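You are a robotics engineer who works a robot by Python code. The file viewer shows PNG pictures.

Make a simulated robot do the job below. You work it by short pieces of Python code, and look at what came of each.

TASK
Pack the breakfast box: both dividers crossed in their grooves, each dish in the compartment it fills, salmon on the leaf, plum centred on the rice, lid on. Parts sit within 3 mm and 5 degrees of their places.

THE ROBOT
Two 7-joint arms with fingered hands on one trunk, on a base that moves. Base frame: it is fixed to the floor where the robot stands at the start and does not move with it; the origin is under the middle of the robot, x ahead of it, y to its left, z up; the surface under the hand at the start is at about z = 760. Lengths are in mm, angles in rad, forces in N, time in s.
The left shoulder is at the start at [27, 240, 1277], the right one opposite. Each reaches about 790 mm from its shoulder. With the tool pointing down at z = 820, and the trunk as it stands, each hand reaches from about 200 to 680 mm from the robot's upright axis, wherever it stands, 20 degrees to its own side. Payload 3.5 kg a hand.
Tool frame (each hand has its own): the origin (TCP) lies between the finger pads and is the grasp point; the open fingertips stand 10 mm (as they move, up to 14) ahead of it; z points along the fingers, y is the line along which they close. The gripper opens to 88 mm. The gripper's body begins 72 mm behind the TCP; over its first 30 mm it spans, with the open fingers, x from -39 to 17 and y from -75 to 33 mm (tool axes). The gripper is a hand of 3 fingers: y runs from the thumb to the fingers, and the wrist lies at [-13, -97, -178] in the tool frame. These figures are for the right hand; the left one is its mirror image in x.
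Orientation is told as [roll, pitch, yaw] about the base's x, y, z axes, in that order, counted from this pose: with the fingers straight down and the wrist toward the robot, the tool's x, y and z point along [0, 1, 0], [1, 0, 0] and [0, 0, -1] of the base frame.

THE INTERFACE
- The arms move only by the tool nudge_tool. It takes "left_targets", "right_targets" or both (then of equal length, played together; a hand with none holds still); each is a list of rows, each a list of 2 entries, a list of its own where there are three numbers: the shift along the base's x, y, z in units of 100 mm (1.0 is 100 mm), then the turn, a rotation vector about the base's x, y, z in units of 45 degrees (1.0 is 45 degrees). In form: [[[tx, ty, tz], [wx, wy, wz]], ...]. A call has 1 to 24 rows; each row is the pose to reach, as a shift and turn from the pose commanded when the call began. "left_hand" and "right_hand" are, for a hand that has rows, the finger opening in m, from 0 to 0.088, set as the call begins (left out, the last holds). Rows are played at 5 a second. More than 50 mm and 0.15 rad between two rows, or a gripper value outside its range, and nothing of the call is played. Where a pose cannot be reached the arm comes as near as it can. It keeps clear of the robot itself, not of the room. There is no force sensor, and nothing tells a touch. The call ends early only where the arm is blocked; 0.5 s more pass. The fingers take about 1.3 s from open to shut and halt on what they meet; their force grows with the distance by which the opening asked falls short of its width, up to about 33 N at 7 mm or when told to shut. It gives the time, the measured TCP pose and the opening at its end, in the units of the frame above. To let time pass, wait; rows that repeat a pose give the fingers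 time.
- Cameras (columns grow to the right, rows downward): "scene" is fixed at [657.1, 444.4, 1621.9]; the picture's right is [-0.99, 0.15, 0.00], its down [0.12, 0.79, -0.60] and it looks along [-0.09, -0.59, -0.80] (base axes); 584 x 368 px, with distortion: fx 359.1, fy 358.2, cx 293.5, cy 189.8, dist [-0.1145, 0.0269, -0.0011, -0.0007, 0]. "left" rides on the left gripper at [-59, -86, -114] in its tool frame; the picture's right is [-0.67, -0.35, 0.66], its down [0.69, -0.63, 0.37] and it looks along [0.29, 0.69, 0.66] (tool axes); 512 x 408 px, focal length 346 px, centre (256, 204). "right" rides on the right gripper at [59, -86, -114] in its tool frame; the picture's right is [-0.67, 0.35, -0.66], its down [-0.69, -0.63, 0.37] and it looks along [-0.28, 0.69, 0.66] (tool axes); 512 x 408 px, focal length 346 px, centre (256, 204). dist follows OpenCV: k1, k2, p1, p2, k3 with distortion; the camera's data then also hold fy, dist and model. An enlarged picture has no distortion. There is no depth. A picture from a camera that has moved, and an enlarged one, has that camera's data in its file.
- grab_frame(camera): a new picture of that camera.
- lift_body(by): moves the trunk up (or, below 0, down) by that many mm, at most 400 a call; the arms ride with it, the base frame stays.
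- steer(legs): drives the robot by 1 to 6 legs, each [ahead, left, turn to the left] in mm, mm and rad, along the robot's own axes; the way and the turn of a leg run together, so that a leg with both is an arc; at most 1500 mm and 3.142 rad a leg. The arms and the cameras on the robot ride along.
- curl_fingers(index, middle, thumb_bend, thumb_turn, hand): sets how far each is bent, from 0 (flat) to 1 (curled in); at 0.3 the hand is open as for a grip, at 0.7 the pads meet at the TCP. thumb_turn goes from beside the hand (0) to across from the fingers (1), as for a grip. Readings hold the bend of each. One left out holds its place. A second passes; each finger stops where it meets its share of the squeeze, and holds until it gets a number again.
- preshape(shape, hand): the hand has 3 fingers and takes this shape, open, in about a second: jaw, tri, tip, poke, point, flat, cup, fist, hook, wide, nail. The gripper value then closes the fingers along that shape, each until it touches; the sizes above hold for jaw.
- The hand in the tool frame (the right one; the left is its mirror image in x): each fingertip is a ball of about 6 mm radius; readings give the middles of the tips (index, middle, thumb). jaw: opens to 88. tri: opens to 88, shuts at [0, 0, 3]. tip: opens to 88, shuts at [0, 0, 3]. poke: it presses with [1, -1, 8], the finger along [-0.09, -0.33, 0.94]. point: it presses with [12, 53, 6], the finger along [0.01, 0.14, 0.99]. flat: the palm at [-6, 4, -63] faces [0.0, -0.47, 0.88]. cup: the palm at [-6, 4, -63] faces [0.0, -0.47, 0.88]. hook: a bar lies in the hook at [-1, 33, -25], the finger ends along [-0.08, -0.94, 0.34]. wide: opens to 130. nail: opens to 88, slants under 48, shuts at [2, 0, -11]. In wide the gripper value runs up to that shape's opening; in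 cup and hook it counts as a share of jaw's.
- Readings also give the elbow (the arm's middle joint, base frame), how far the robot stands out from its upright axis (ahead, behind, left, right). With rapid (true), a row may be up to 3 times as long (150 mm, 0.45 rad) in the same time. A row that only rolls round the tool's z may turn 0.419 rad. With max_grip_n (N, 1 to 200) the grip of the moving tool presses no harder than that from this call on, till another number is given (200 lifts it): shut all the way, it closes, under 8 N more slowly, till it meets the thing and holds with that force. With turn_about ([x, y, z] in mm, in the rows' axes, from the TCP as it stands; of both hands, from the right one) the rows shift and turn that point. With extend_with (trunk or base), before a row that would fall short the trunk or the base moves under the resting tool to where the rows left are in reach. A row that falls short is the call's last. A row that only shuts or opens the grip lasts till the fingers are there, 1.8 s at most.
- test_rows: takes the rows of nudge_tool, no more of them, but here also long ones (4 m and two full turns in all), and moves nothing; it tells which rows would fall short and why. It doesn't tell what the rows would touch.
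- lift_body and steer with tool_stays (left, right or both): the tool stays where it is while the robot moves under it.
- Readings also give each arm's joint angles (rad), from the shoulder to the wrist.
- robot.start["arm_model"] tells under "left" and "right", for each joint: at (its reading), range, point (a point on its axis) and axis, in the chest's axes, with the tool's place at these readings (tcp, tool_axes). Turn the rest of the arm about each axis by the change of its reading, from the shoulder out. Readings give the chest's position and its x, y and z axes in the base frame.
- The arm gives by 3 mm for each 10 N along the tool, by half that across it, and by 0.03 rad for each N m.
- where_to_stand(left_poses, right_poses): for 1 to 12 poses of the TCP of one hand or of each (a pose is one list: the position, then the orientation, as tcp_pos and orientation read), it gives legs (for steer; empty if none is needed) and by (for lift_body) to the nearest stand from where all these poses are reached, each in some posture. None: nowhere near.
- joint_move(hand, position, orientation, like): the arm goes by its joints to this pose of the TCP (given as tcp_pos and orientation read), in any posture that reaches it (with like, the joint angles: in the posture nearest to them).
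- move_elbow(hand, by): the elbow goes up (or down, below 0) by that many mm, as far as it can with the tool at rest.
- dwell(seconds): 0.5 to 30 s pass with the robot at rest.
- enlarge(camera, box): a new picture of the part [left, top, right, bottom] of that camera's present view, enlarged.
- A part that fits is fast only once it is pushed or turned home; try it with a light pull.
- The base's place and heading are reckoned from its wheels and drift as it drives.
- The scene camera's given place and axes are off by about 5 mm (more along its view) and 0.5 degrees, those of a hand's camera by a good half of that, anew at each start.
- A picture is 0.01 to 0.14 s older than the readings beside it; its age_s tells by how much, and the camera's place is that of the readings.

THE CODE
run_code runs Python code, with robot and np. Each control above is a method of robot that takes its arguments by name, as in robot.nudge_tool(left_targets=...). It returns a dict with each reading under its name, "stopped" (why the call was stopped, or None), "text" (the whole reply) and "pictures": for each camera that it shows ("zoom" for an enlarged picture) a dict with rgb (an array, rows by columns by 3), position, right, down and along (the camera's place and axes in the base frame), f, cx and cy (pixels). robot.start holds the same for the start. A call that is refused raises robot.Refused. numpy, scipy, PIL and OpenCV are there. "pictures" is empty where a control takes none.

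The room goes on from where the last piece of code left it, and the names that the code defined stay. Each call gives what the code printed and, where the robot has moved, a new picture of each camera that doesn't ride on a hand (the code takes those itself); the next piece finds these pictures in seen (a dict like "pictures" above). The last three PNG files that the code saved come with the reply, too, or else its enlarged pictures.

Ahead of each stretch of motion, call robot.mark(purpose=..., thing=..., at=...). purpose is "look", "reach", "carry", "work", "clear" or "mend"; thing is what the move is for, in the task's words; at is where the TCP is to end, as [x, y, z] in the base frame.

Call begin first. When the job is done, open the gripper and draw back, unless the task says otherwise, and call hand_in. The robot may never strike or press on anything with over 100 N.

Request:
begin()

```text
The code runs in /workdir/runs/start0.
time: 0.0
left_tcp_pos: [388.6, 111.7, 1066.5]
left_orientation: [0.001, -0.001, 0.0]
left_opening: 87.6
left_shape: jaw
left_bend: [0.3, 0.3, 0.3, 0.97]
left_fingertips: [[-5.2, 48.5, 1.9], [9.1, 50.1, 3.2], [-0.1, -49.9, 1.3]]
left_joint angles: [0.401, -0.086, -0.291, 2.309, 1.031, -2.84, 1.524]
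left_elbow: [150.2, 197.5, 1003.2]
right_tcp_pos: [392.9, -237.9, 1015.8]
right_orientation: [-0.001, -0.002, -0.002]
right_opening: 87.4
right_shape: jaw
right_bend: [0.3, 0.3, 0.3, 0.97]
right_fingertips: [[4.9, 49.1, 3.0], [-8.1, 49.7, 2.9], [-0.2, -50.7, 1.1]]
right_joint angles: [0.195, 0.113, 0.038, 2.335, 0.96, -2.342, 0.962]
right_elbow: [101.5, -271.6, 983.7]
trunk travel left (down, up): [-351.0, 104.0]
robot x, y, heading: [-6.5, -0.6, 0.001]
stands out: [457.0, 230.0, 303.0, 323.0]
chest position: [-19.7, -0.9, 1276.9]
chest axes: [[0.9995, 0.0, -0.0315], [0.0, 1.0, 0.0005], [0.0315, -0.0005, 0.9995]]
at 0 s; pictures: scene
```

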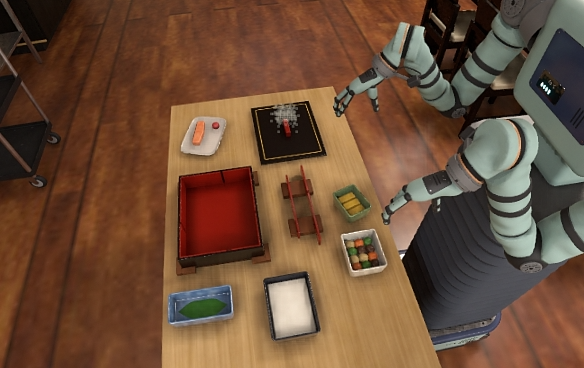

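```python
import numpy as np, cv2
from PIL import Image
print(robot.start.keys())
p=robot.start['pictures']['scene']
print({k:v for k,v in p.items() if k!='rgb'})
def save(r,name,key=None):
    pics=r['pictures']
    k=key or list(pics.keys())[0]
    Image.fromarray(pics[k]['rgb']).save(name)
    return pics[k]
Z={}
Z['all']=save(robot.enlarge(camera='scene',box=[150,80,420,350]),'all.png')
Z['box']=save(robot.enlarge(camera='scene',box=[165,155,285,285]),'box.png')
Z['rack']=save(robot.enlarge(camera='scene',box=[270,155,360,250]),'rack.png')
for k in Z: print(k,Z[k]['rgb'].shape,{a:v for a,v in Z[k].items() if a!='rgb'})
```

```text
dict_keys(['stopped', 'text', 'time', 'left_tcp_pos', 'left_orientation', 'left_opening', 'left_shape', 'left_bend', 'left_fingertips', 'left_joint angles', 'left_elbow', 'right_tcp_pos', 'right_orientation', 'right_opening', 'right_shape', 'right_bend', 'right_fingertips', 'right_joint angles', 'right_elbow', 'trunk travel left (down, up)', 'robot x, y, heading', 'stands out', 'chest position', 'chest axes', 'pictures', 'arm_model'])
{'position': array([ 657.1,  444.4, 1621.9]), 'right': array([-0.9882,  0.1533,  0.    ]), 'down': array([ 0.1231,  0.7934, -0.5962]), 'along': array([-0.0914, -0.5891, -0.8029]), 'f': 359.1, 'cx': 293.5, 'cy': 189.8, 'fy': 358.2, 'dist': array([-0.1145,  0.0269, -0.0011, -0.0007,  0.    ]), 'model': 'radial', 'age_s': 0.044}
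all (372, 584, 3) {'position': array([ 657.1,  444.4, 1621.9]), 'right': array([-0.9882,  0.1533,  0.    ]), 'down': array([ 0.1231,  0.7934, -0.5962]), 'along': array([-0.0914, -0.5891, -0.8029]), 'f': 476.2, 'cx': 303.8, 'cy': 149.8, 'age_s': 0.044}
box (372, 584, 3) {'position': array([ 657.1,  444.4, 1621.9]), 'right': array([-0.9882,  0.1533,  0.    ]), 'down': array([ 0.1231,  0.7934, -0.5962]), 'along': array([-0.0914, -0.5891, -0.8029]), 'f': 1003.9, 'cx': 487.5, 'cy': 98.8, 'age_s': 0.044}
rack (372, 584, 3) {'position': array([ 657.1,  444.4, 1621.9]), 'right': array([-0.9882,  0.1533,  0.    ]), 'down': array([ 0.1231,  0.7934, -0.5962]), 'along': array([-0.0914, -0.5891, -0.8029]), 'f': 1394.4, 'cx': 207.5, 'cy': 136.0, 'age_s': 0.044}
at 0 s; pictures: all.png, box.png, rack.png
```

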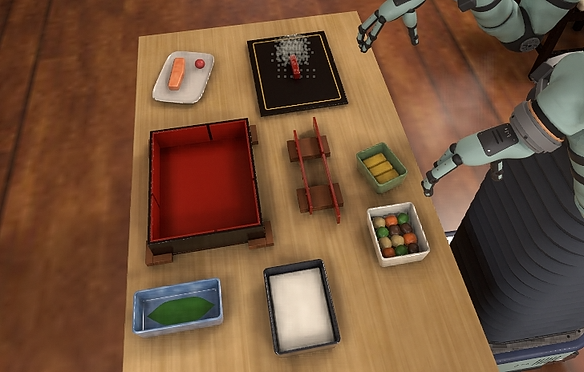

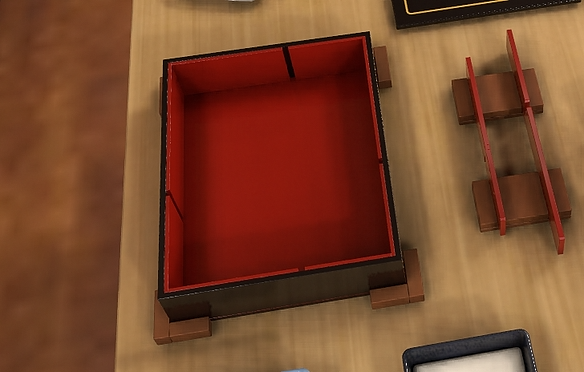

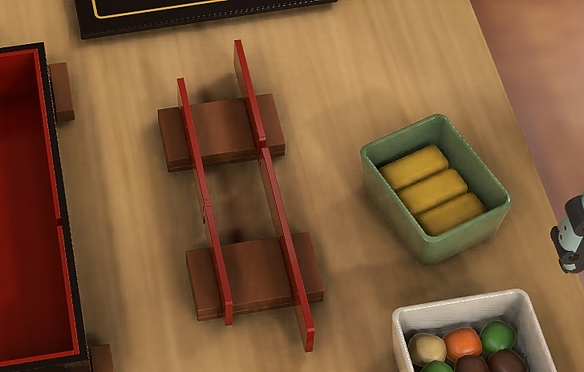

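```python
L0=save(robot.grab_frame(camera='left'),'L0.png')
R0=save(robot.grab_frame(camera='right'),'R0.png')
print({a:v for a,v in L0.items() if a!='rgb'})
print({a:v for a,v in R0.items() if a!='rgb'})
print(robot.start['arm_model'])
```

```text
{'position': array([ 303.8,   52.4, 1181.6]), 'right': array([-0.3486, -0.6704, -0.6549]), 'down': array([-0.631 ,  0.6846, -0.3648]), 'along': array([ 0.693 ,  0.2861, -0.6617]), 'f': 345.6, 'cx': 256.0, 'cy': 204.0, 'age_s': 0.024}
{'position': array([ 308.1, -176.2, 1130.1]), 'right': array([ 0.3493, -0.6691,  0.656 ]), 'down': array([-0.6291, -0.6863, -0.3649]), 'along': array([ 0.6944, -0.2852, -0.6607]), 'f': 345.6, 'cx': 256.0, 'cy': 204.0, 'age_s': 0.051}
{'left': {'at': [0.40108, -0.08604, -0.29077, 2.30942, 1.03201, -2.83895, 1.52437], 'range': [[-1.15192, 2.96706], [-0.40143, 2.56563], [-2.56563, 2.56563], [0.03491, 2.51327], [-2.86234, 2.86234], [-2.86234, 2.86234], [-3.00197, 3.00197]], 'point': [[38.2, 173.6, 1.1], [46.0, 240.5, 2.6], [78.8, 230.8, -81.1], [179.5, 196.6, -265.3], [238.0, 166.7, -195.4], [311.1, 124.3, -20.4], [345.6, 124.3, -63.2]], 'axis': [[0.0004, -0.9555, -0.2951], [0.9201, -0.1152, 0.3743], [-0.3629, 0.108, 0.9255], [-0.4047, -0.913, -0.0521], [-0.3762, 0.2182, -0.9005], [-0.9875, -0.0402, -0.1526], [-0.6269, 0.0003, 0.7791]], 'slides': [False, False, False, False, False, False, False], 'tcp': [413.6, 111.5, -195.0], 'tool_axes': [[-0.0001, 1.0, -0.0004], [0.9995, 0.0001, 0.0318], [0.0318, -0.0004, -0.9995]]}, 'right': {'at': [0.1953, 0.11432, 0.0384, 2.33508, 0.95941, -2.34153, 0.9615], 'range': [[-1.15192, 2.96706], [-0.40143, 2.56563], [-2.56563, 2.56563], [0.03491, 2.51327], [-2.86234, 2.86234], [-2.86234, 2.86234], [-3.00197, 3.00197]], 'point': [[38.2, -172.4, 1.2], [42.1, -239.7, 1.6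], [59.4, -249.6, -86.5], [128.2, -272.0, -286.5], [204.5, -265.7, -228.7], [316.4, -248.3, -70.7], [350.9, -248.3, -113.5]], 'axis': [[-0.0004, -0.9552, 0.296], [-0.9807, -0.0574, -0.1867], [0.1921, -0.109, -0.9753], [-0.002, -0.9939, 0.1107], [0.5755, 0.0894, 0.8129], [0.8668, -0.4956, 0.0562], [0.6273, -0.0005, -0.7788]], 'slides': [False, False, False, False, False, False, False], 'tcp': [418.9, -235.7, -245.3], 'tool_axes': [[0.0, 1.0, -0.0006], [0.9995, 0.0, 0.0322], [0.0322, -0.0006, -0.9995]]}}
at 0 s; pictures: L0.png, R0.png
```

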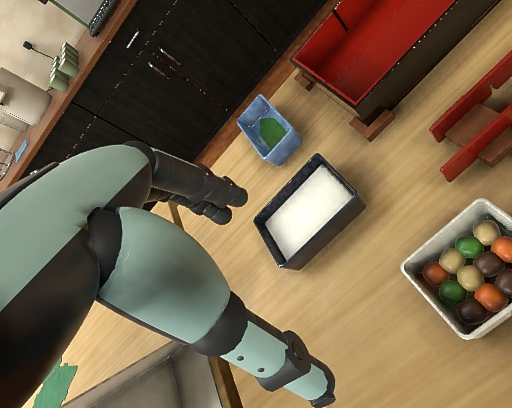

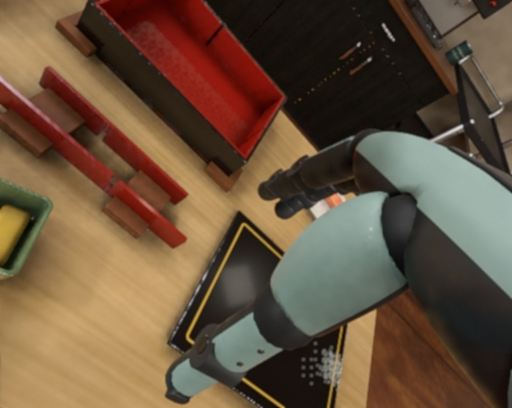

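```python
def ray(c,u,v):
    if 'dist' in c:
        K=np.array([[c['f'],0,c['cx']],[0,c['fy'],c['cy']],[0,0,1]])
        x,y=cv2.undistortPoints(np.array([[[u,v]]],float),K,np.array(c['dist']))[0,0]
    else:
        x=(u-c['cx'])/c['f'];y=(v-c['cy'])/c['f']
    d=np.array(c['right'])*x+np.array(c['down'])*y+np.array(c['along'])
    return np.array(c['position'],float),d/np.linalg.norm(d)
def onz(c,u,v,z):
    o,d=ray(c,u,v); return o+d*(z-o[2])/d[2]
def proj(c,P):
    P=np.atleast_2d(np.array(P,float))-np.array(c['position'])
    z=P@np.array(c['along']);x=P@np.array(c['right'])/z;y=P@np.array(c['down'])/z
    if 'dist' in c:
        k1,k2,p1,p2,k3=c['dist'];r2=x*x+y*y;k=1+k1*r2+k2*r2*r2+k3*r2**3
        x,y=x*k+2*p1*x*y+p2*(r2+2*x*x),y*k+p1*(r2+2*y*y)+2*p2*x*y
        return np.stack([x*c['f']+c['cx'],y*c['fy']+c['cy']],1)
    return np.stack([x*c['f']+c['cx'],y*c['f']+c['cy']],1)
def tri(obs):
    A=np.zeros((3,3));b=np.zeros(3);R=[]
    for c,u,v in obs:
        o,d=ray(c,u,v);M=np.eye(3)-np.outer(d,d);A+=M;b+=M@o;R.append((o,M))
    P=np.linalg.solve(A,b)
    return P.round(1),[round(float(np.linalg.norm(M@(P-o))),1) for o,M in R]
def enl(cam,box,name=None,up=1):
    c=robot.enlarge(camera=cam,box=list(box))['pictures']
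    c=c[list(c.keys())[0]]
    if name:
        im=Image.fromarray(c['rgb'])
        if up!=1: im=im.resize((im.width*up,im.height*up),Image.LANCZOS)
        im.save(name)
    return c
Z['R_rack']=enl('right',[0,50,210,260],'a.png',2)
Z['L_rack']=enl('left',[400,40,512,200],'b.png',2)
Z['S_rack']=enl('scene',[270,160,340,250],'c.png',2)
for k in ['R_rack','L_rack','S_rack']: print(k,Z[k]['rgb'].shape,Z[k]['f'],Z[k]['cx'],Z[k]['cy'])
```

```text
R_rack (408, 512, 3) 671.4 497.4 299.2
L_rack (408, 512, 3) 881.2 -140.8 418.2
S_rack (372, 584, 3) 1473.7 244.3 122.9
at 0 s; pictures: a.png, b.png, c.png
```

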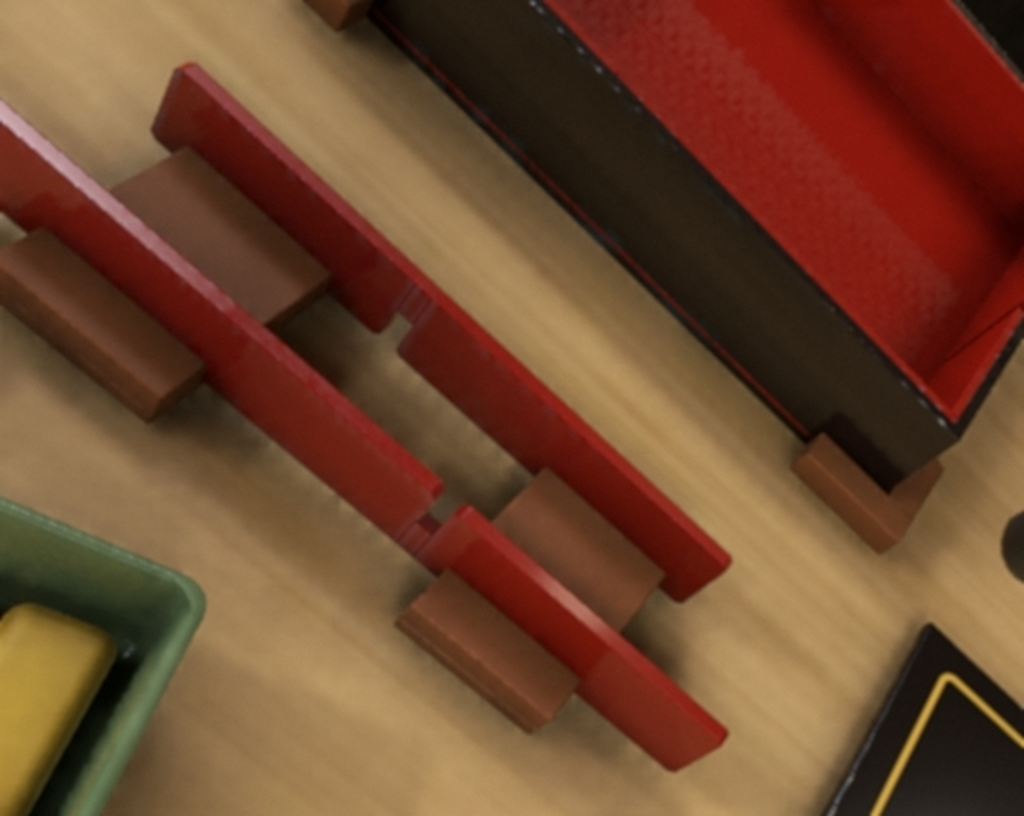

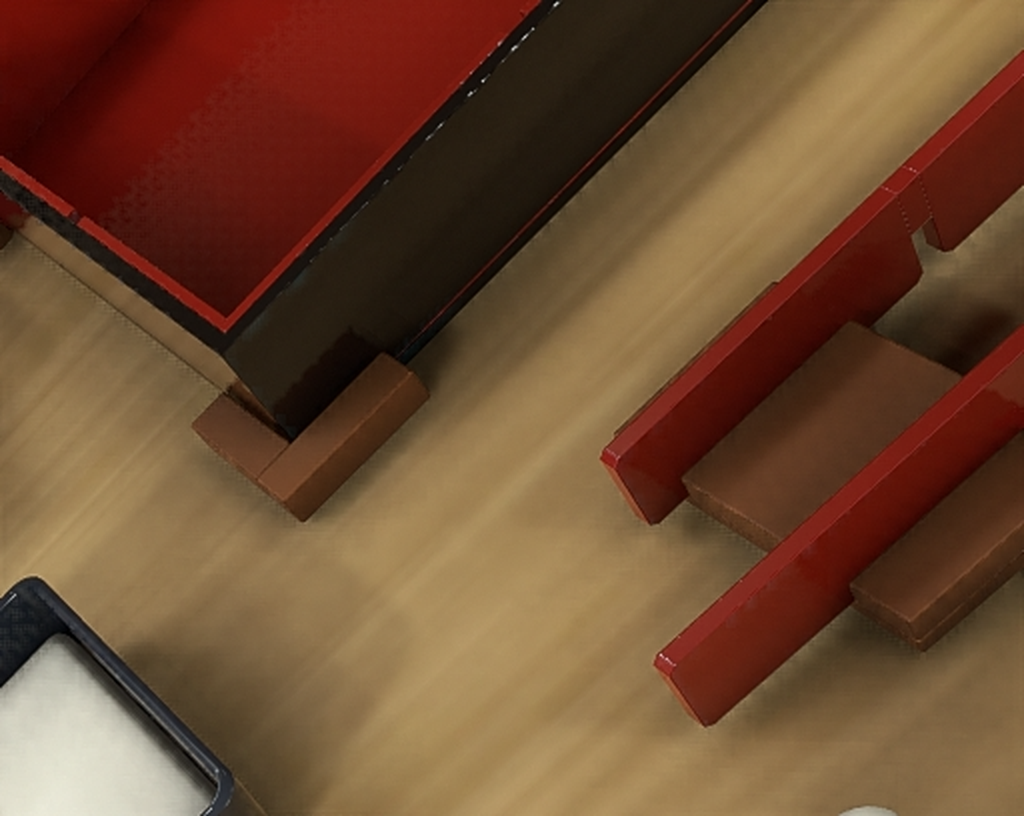

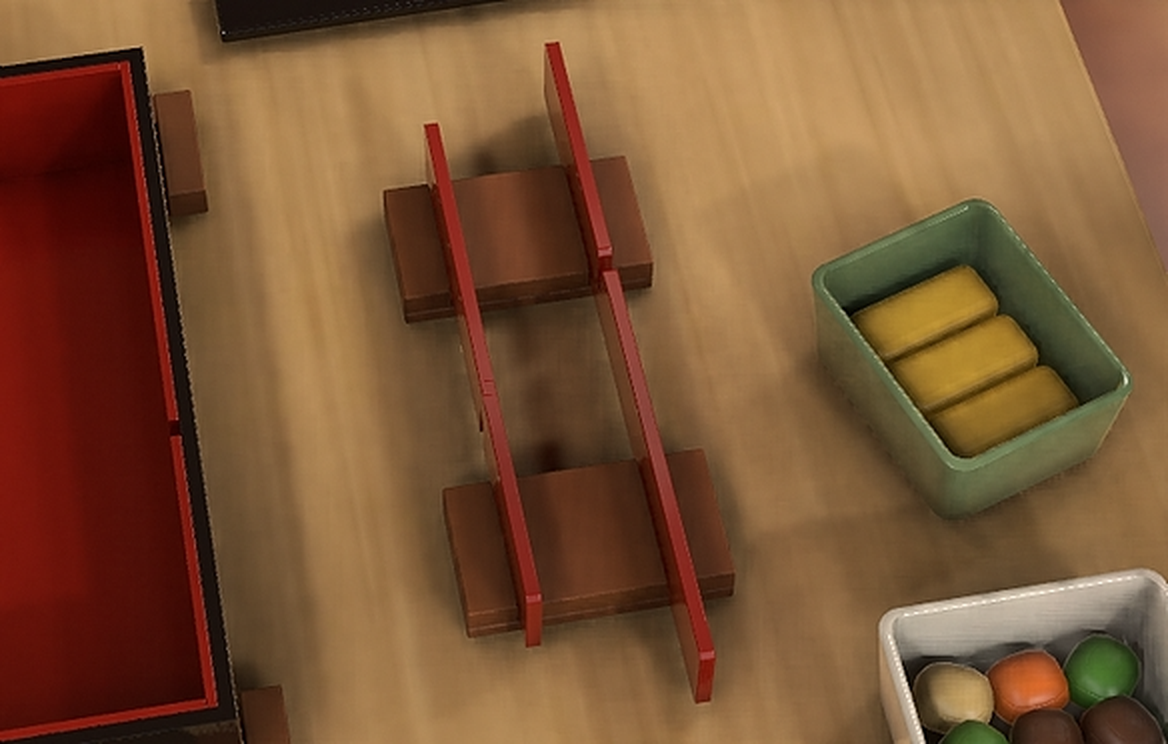

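```python
Z['R_box']=enl('right',[40,0,300,200],'a.png',2)
Z['L_box']=enl('left',[280,0,450,150],'b.png',2)
Z['S_box']=enl('scene',[165,160,280,280],'c.png',2)
```

```text
at 0 s; pictures: a.png, b.png, c.png
```

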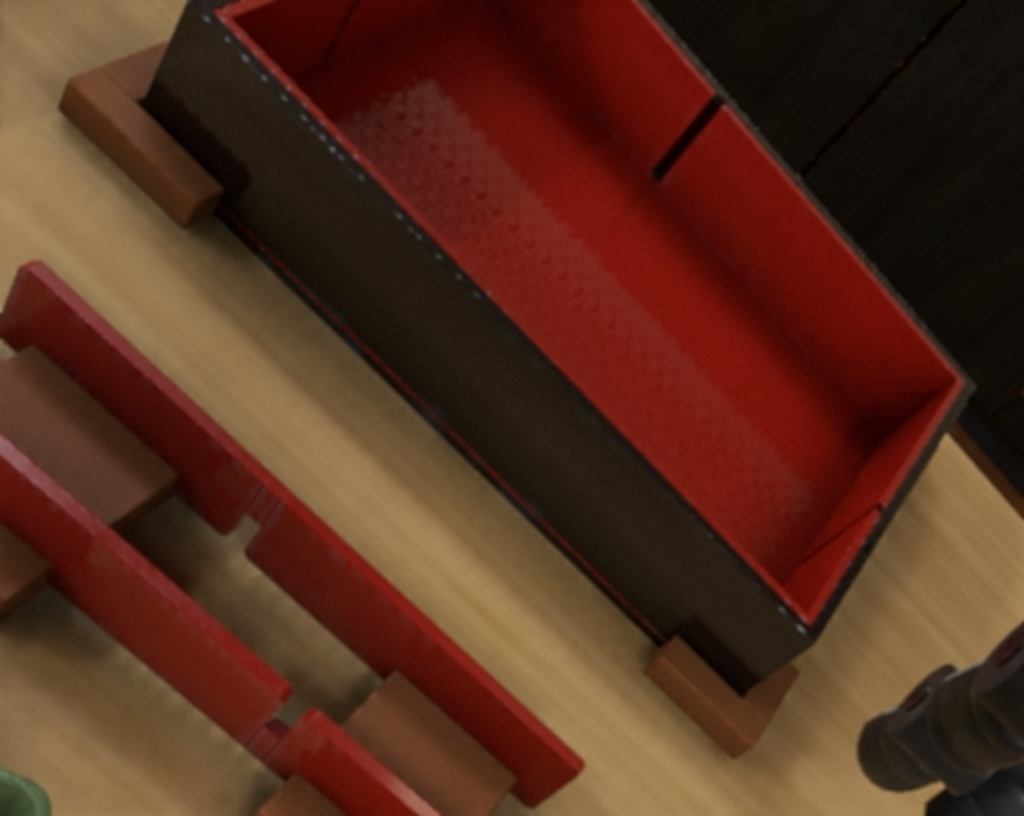

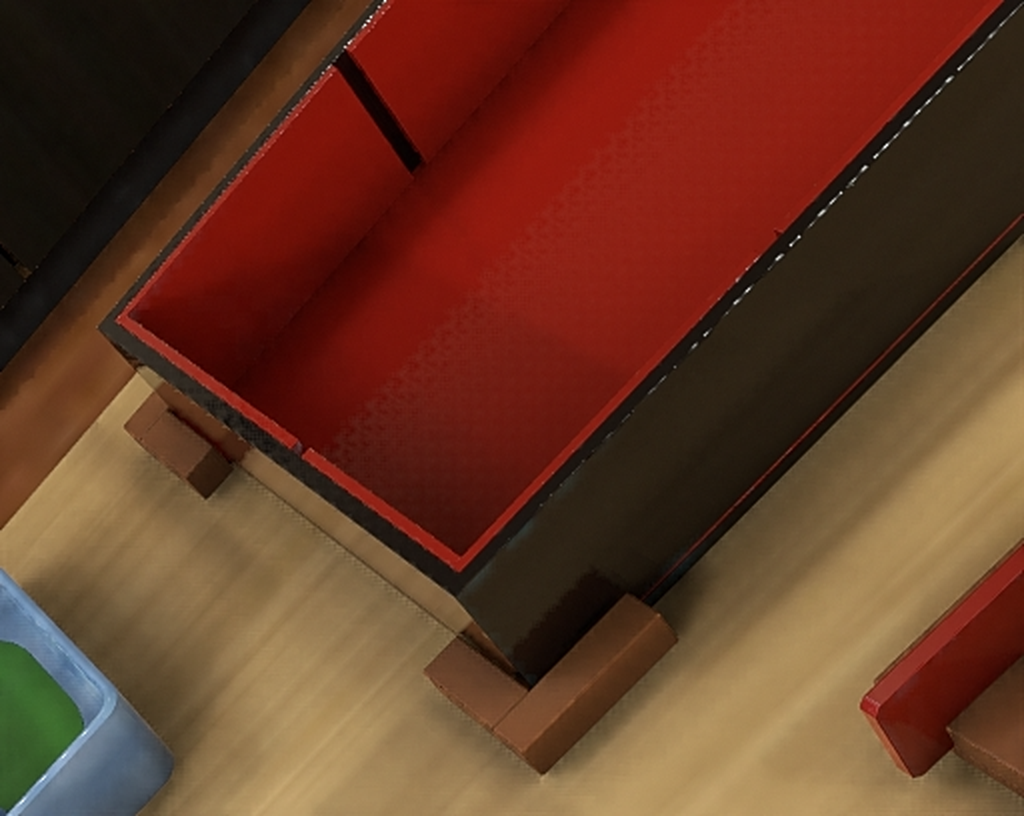

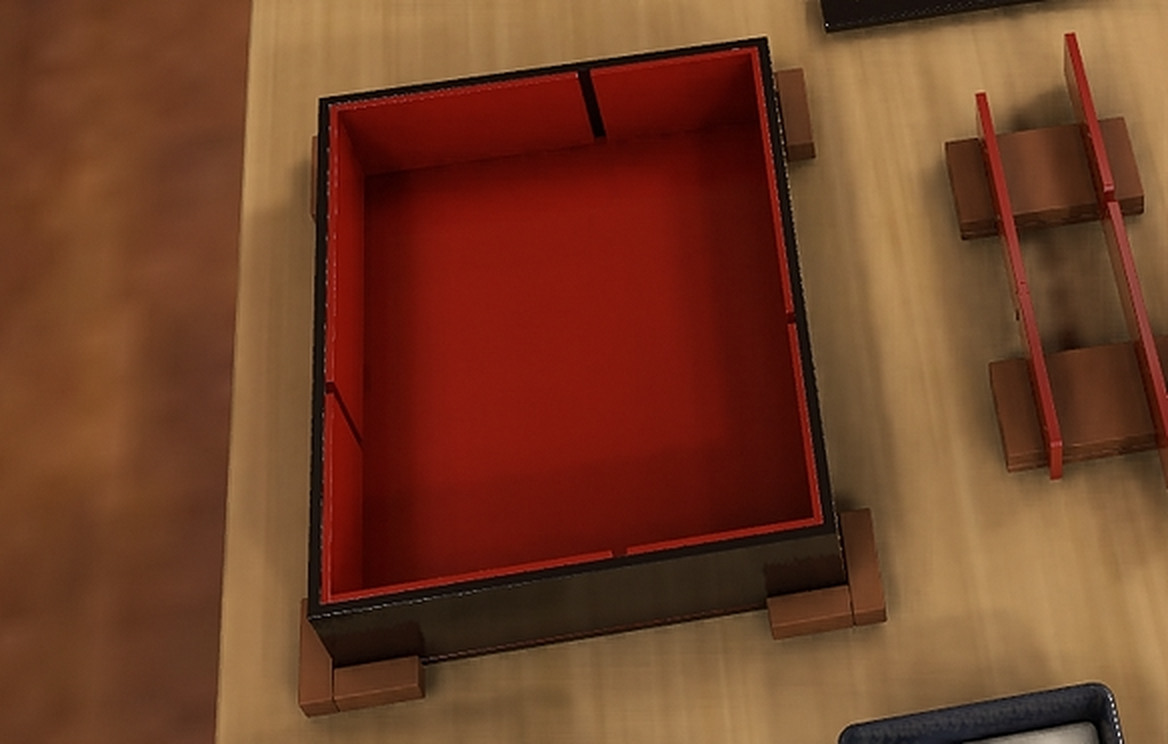

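```python
def O(k,u,v,s=2): return (Z[k],u/s,v/s)
pts={
'red_NL':[O('S_box',823,523),O('L_box',460,570),O('R_box',217,14)],
'red_FL':[O('S_box',320,603),O('L_box',117,320)],
'red_NR':[O('S_box',757,48),O('R_box',811,622)],
'red_FR':[O('S_box',330,105),O('R_box',964,381)],
'out_NL':[O('S_box',835,533),O('L_box',457,594)],
'out_FL':[O('S_box',308,617),O('L_box',99,327)],
'out_NR':[O('S_box',767,38),O('R_box',812,641)],
'out_FR':[O('S_box',319,98),O('R_box',976,386)],
'g_F':[O('S_box',331,387),O('L_box',342,59),O('R_box',720,102)],
'g_Fb':[O('S_box',361,441),O('L_box',419,168),O('R_box',657,178)],
'g_L':[O('S_box',619,553),O('L_box',302,451)],
'g_R':[O('S_box',585,70),O('R_box',882,510)],
'g_N':[O('S_box',790,317),O('L_box',778,232)],
's_L':[O('S_rack',533,597),O('L_rack',609,458),O('R_rack',187,66)],
's_R':[O('S_rack',431,125),O('R_rack',727,558)],
'l_L':[O('S_rack',706,655),O('L_rack',665,662)],
'l_R':[O('S_rack',552,44),O('R_rack',724,731)],
's_Lb':[O('S_rack',534,644),O('L_rack',652,523)],
'l_Lb':[O('S_rack',704,700),O('L_rack',706,724)],
'br_NL':[O('S_box',886,621),O('L_box',543,773),O('R_box',60,107)],
's_slot':[O('S_rack',488,386),O('L_rack',900,180),O('R_rack',422,285)],
'l_slotL':[O('S_rack',611,274),O('R_rack',438,483)],
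'l_slotR':[O('S_rack',604,250),O('R_rack',470,508)],
}
for k,o in pts.items(): print(k,*tri(o))
```

```text
red_NL [678.8   4.5 815.3] [8.8, 4.4, 4.8]
red_FL [879.8  12.  816.8] [5.8, 5.8]
red_NR [ 682.6 -256.5  815.6] [7.4, 7.4]
red_FR [ 885.8 -252.2  814.8] [6.6, 6.6]
out_NL [671.5  12.5 817.4] [6.3, 6.3]
out_FL [884.3  17.5 817.3] [6.0, 6.0]
out_NR [ 677.  -261.5  815.2] [6.7, 6.7]
out_FR [ 891.4 -258.   814.6] [7.0, 7.0]
g_F [881.4 -94.1 815.9] [8.6, 4.1, 5.1]
g_Fb [880.3 -94.5 767.3] [8.2, 3.1, 5.4]
g_L [759.6   8.2 816.8] [5.8, 5.8]
g_R [ 765.2 -255.1  815.1] [6.7, 6.7]
g_N [679.4 -96.7 818.2] [6.8, 6.8]
s_L [575.3 -29.2 794.8] [8.6, 4.3, 4.6]
s_R [ 578.2 -227.   794.9] [7.0, 7.0]
l_L [522.6   2.6 798. ] [6.6, 6.6]
l_R [ 528.8 -258.1  795.5] [7.3, 7.3]
s_Lb [572.1 -25.7 767.6] [6.1, 6.1]
l_Lb [521.4   3.  767.4] [6.3, 6.3]
br_NL [658.4  24.9 758.1] [9.3, 4.7, 4.7]
s_slot [ 575.9 -110.6  797. ] [7.6, 4.5, 3.5]
l_slotL [ 526.9 -152.1  793.4] [7.6, 7.6]
l_slotR [ 527.5 -162.6  793.9] [7.7, 7.7]
at 0 s; pictures: none, as the robot has not moved
```

```python
Z['S_rice']=enl('scene',[250,265,335,348],'a.png',2)
Z['S_leaf']=enl('scene',[160,275,245,335],'b.png',2)
Z['S_veg']=enl('scene',[320,178,405,285],'c.png',2)
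```

```text
at 0 s; pictures: a.png, b.png, c.png
```

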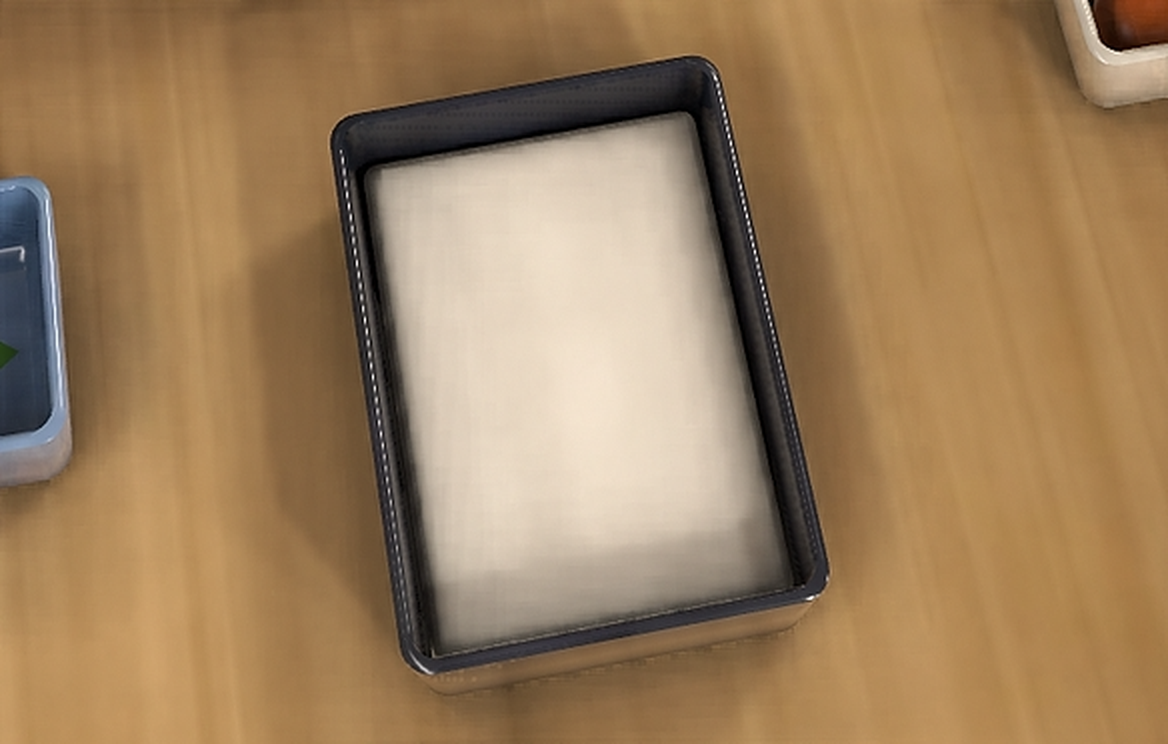

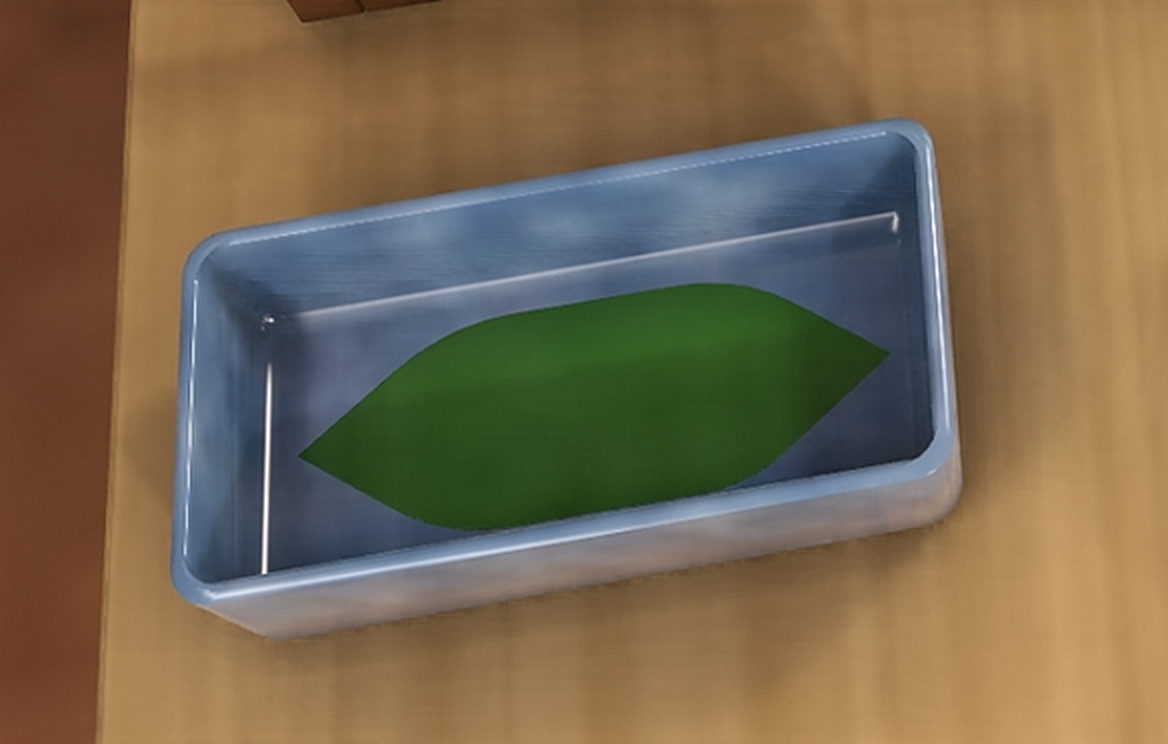

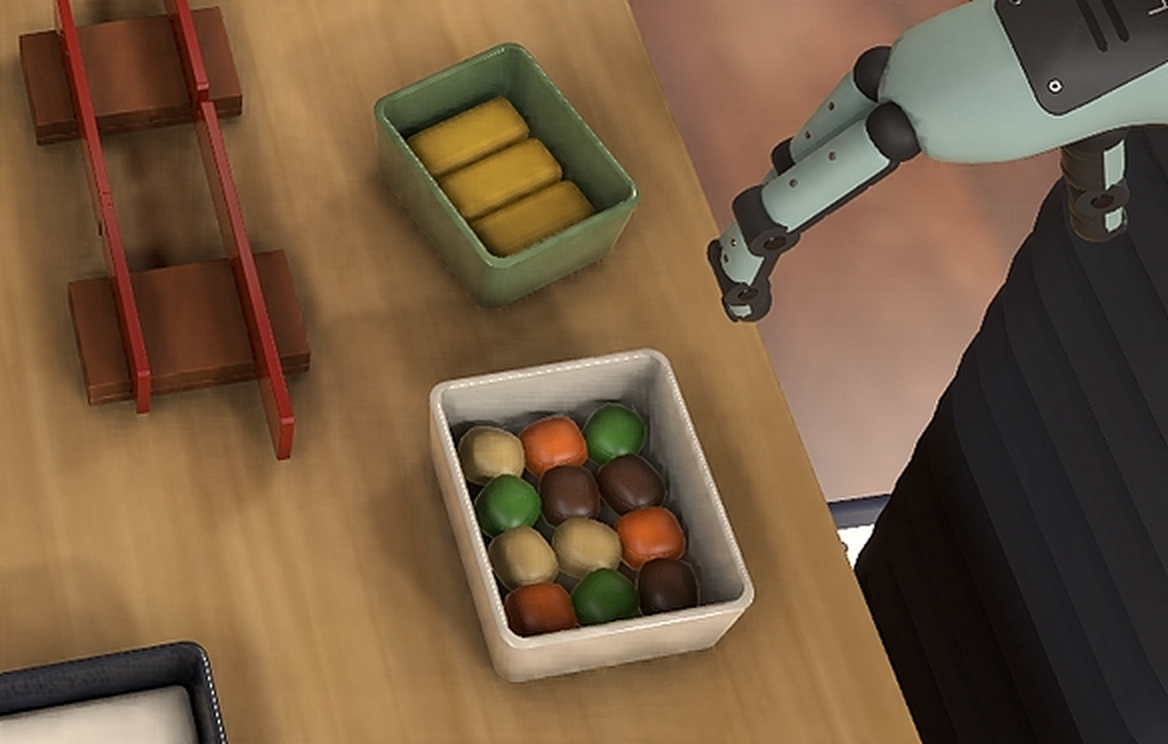

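```python
Z['S_lid']=enl('scene',[240,92,340,172],'a.png',2)
Z['S_plate']=enl('scene',[172,108,242,162],'b.png',2)
Z['R_lid']=enl('right',[150,190,400,408],'c.png',2)
```

```text
at 0 s; pictures: a.png, b.png, c.png
```

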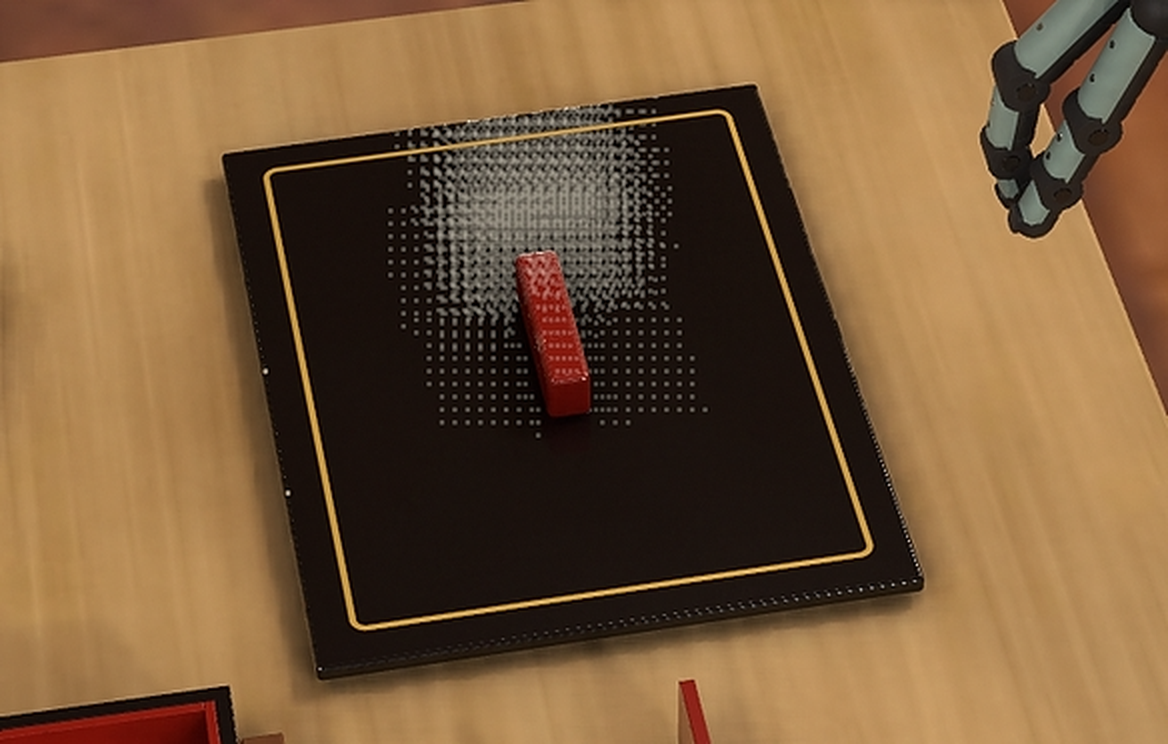

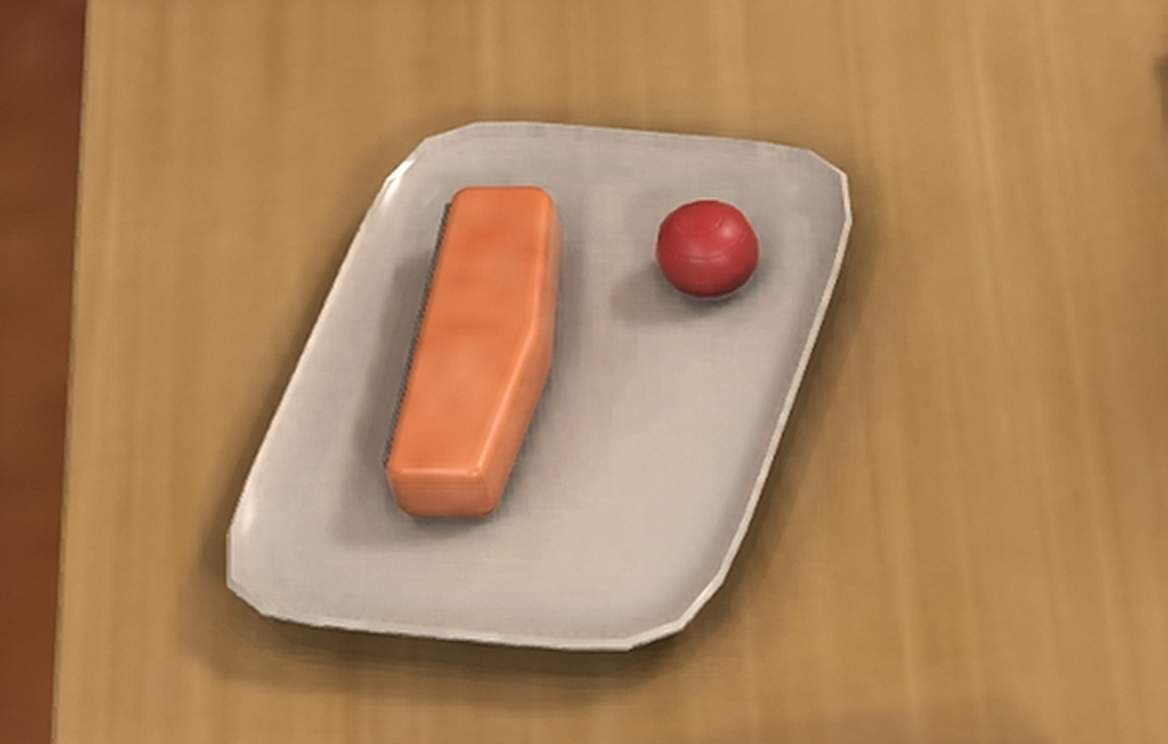

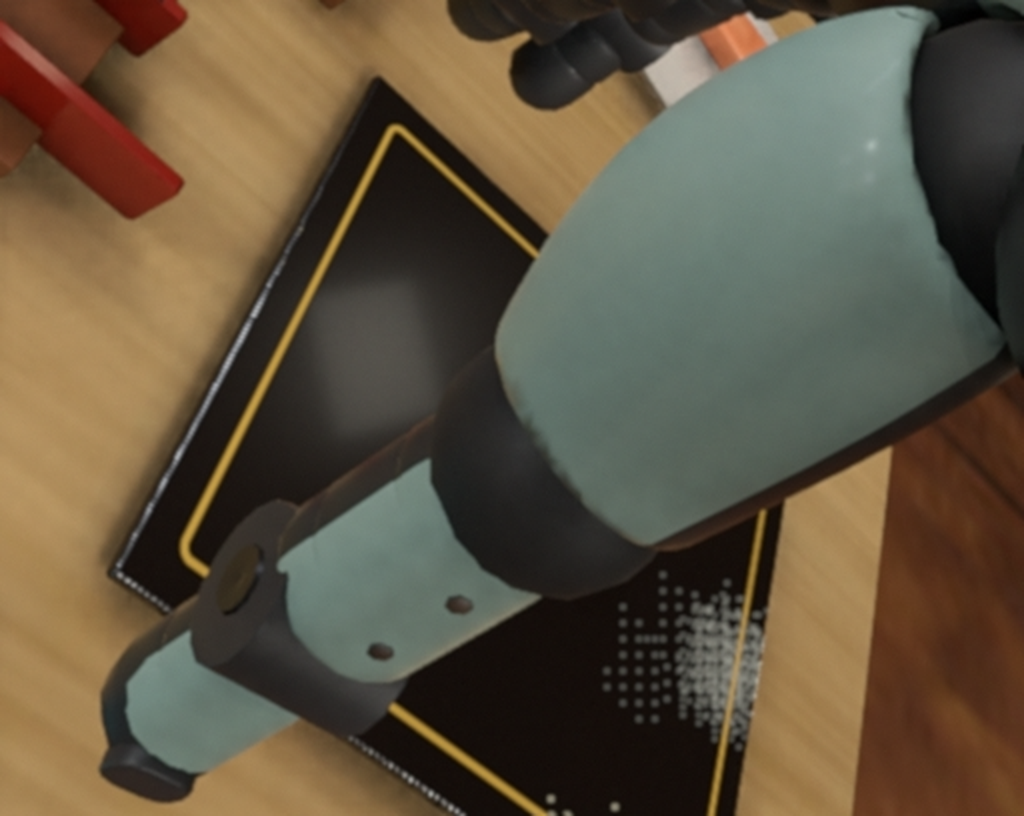

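```python
Z['L_rice']=enl('left',[220,85,380,280],'a.png',2)
Z['L_veg']=enl('left',[385,185,512,350],'b.png',2)
Z['R_egg']=enl('right',[0,165,120,290],'c.png',2)
```

```text
at 0 s; pictures: a.png, b.png, c.png
```

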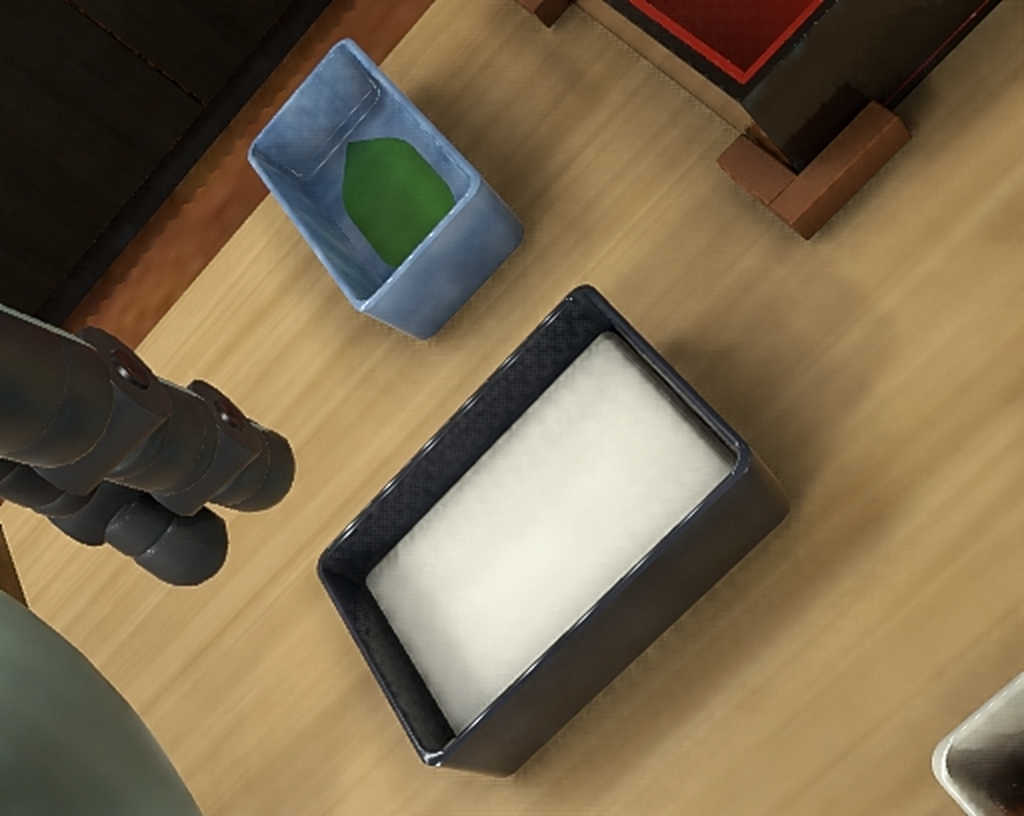

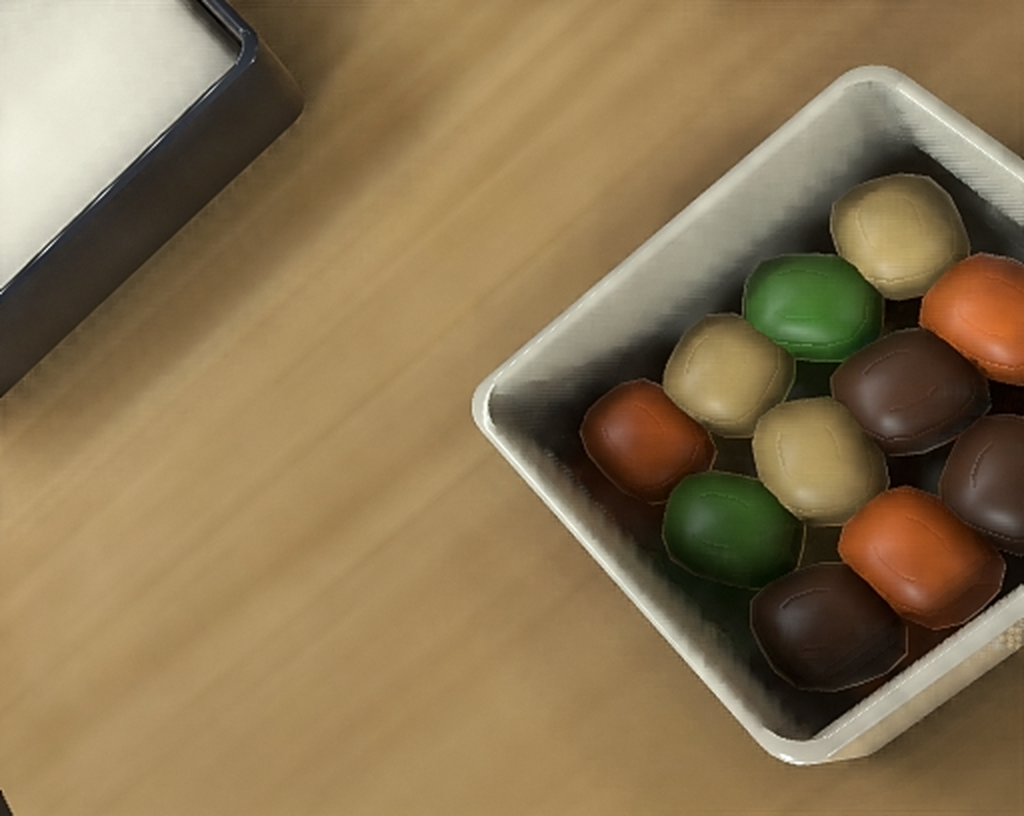

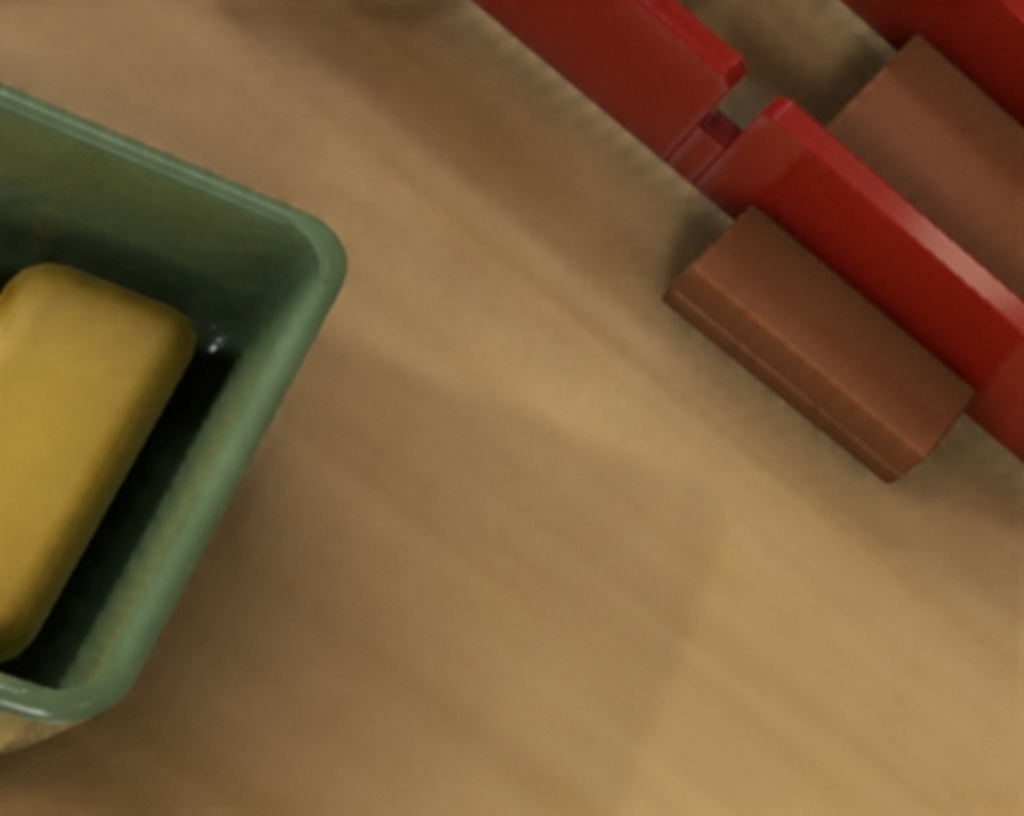

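```python
from scipy.spatial.transform import Rotation as Rot
from PIL import ImageDraw
R00=np.array([[0,1,0],[1,0,0],[0,0,-1]],float).T
def Rtool(rpy): return Rot.from_euler('xyz',rpy).as_matrix()@R00
def tips(r,h): return np.array(r[h+'_tcp_pos'])+np.array(r[h+'_fingertips'])@Rtool(r[h+'_orientation']).T
def show(c,name,P=None,lines=None,up=2,rad=None,col=(0,255,255)):
    im=Image.fromarray(c['rgb']).resize((c['rgb'].shape[1]*up,c['rgb'].shape[0]*up),Image.LANCZOS)
    d=ImageDraw.Draw(im)
    if P is not None:
        for p,(u,v) in zip(np.atleast_2d(P),proj(c,P)*up):
            d.line([u-4,v,u+4,v],fill=col);d.line([u,v-4,u,v+4],fill=col)
            if rad:
                rr=rad*c['f']*up/((p-c['position'])@c['along']); d.ellipse([u-rr,v-rr,u+rr,v+rr],outline=col)
    for L in lines or []:
        q=proj(c,L)*up; d.line([tuple(x) for x in q],fill=col)
    im.save(name)
st=robot.start
Z['S_hR']=enl('scene',[325,80,395,125]);show(Z['S_hR'],'a.png',tips(st,'right'),rad=6)
Z['S_hL']=enl('scene',[375,185,455,235]);show(Z['S_hL'],'b.png',tips(st,'left'),rad=6)
show(L0,'c.png',tips(st,'left'),rad=6)
```

```text
at 0 s; pictures: a.png, b.png, c.png
```

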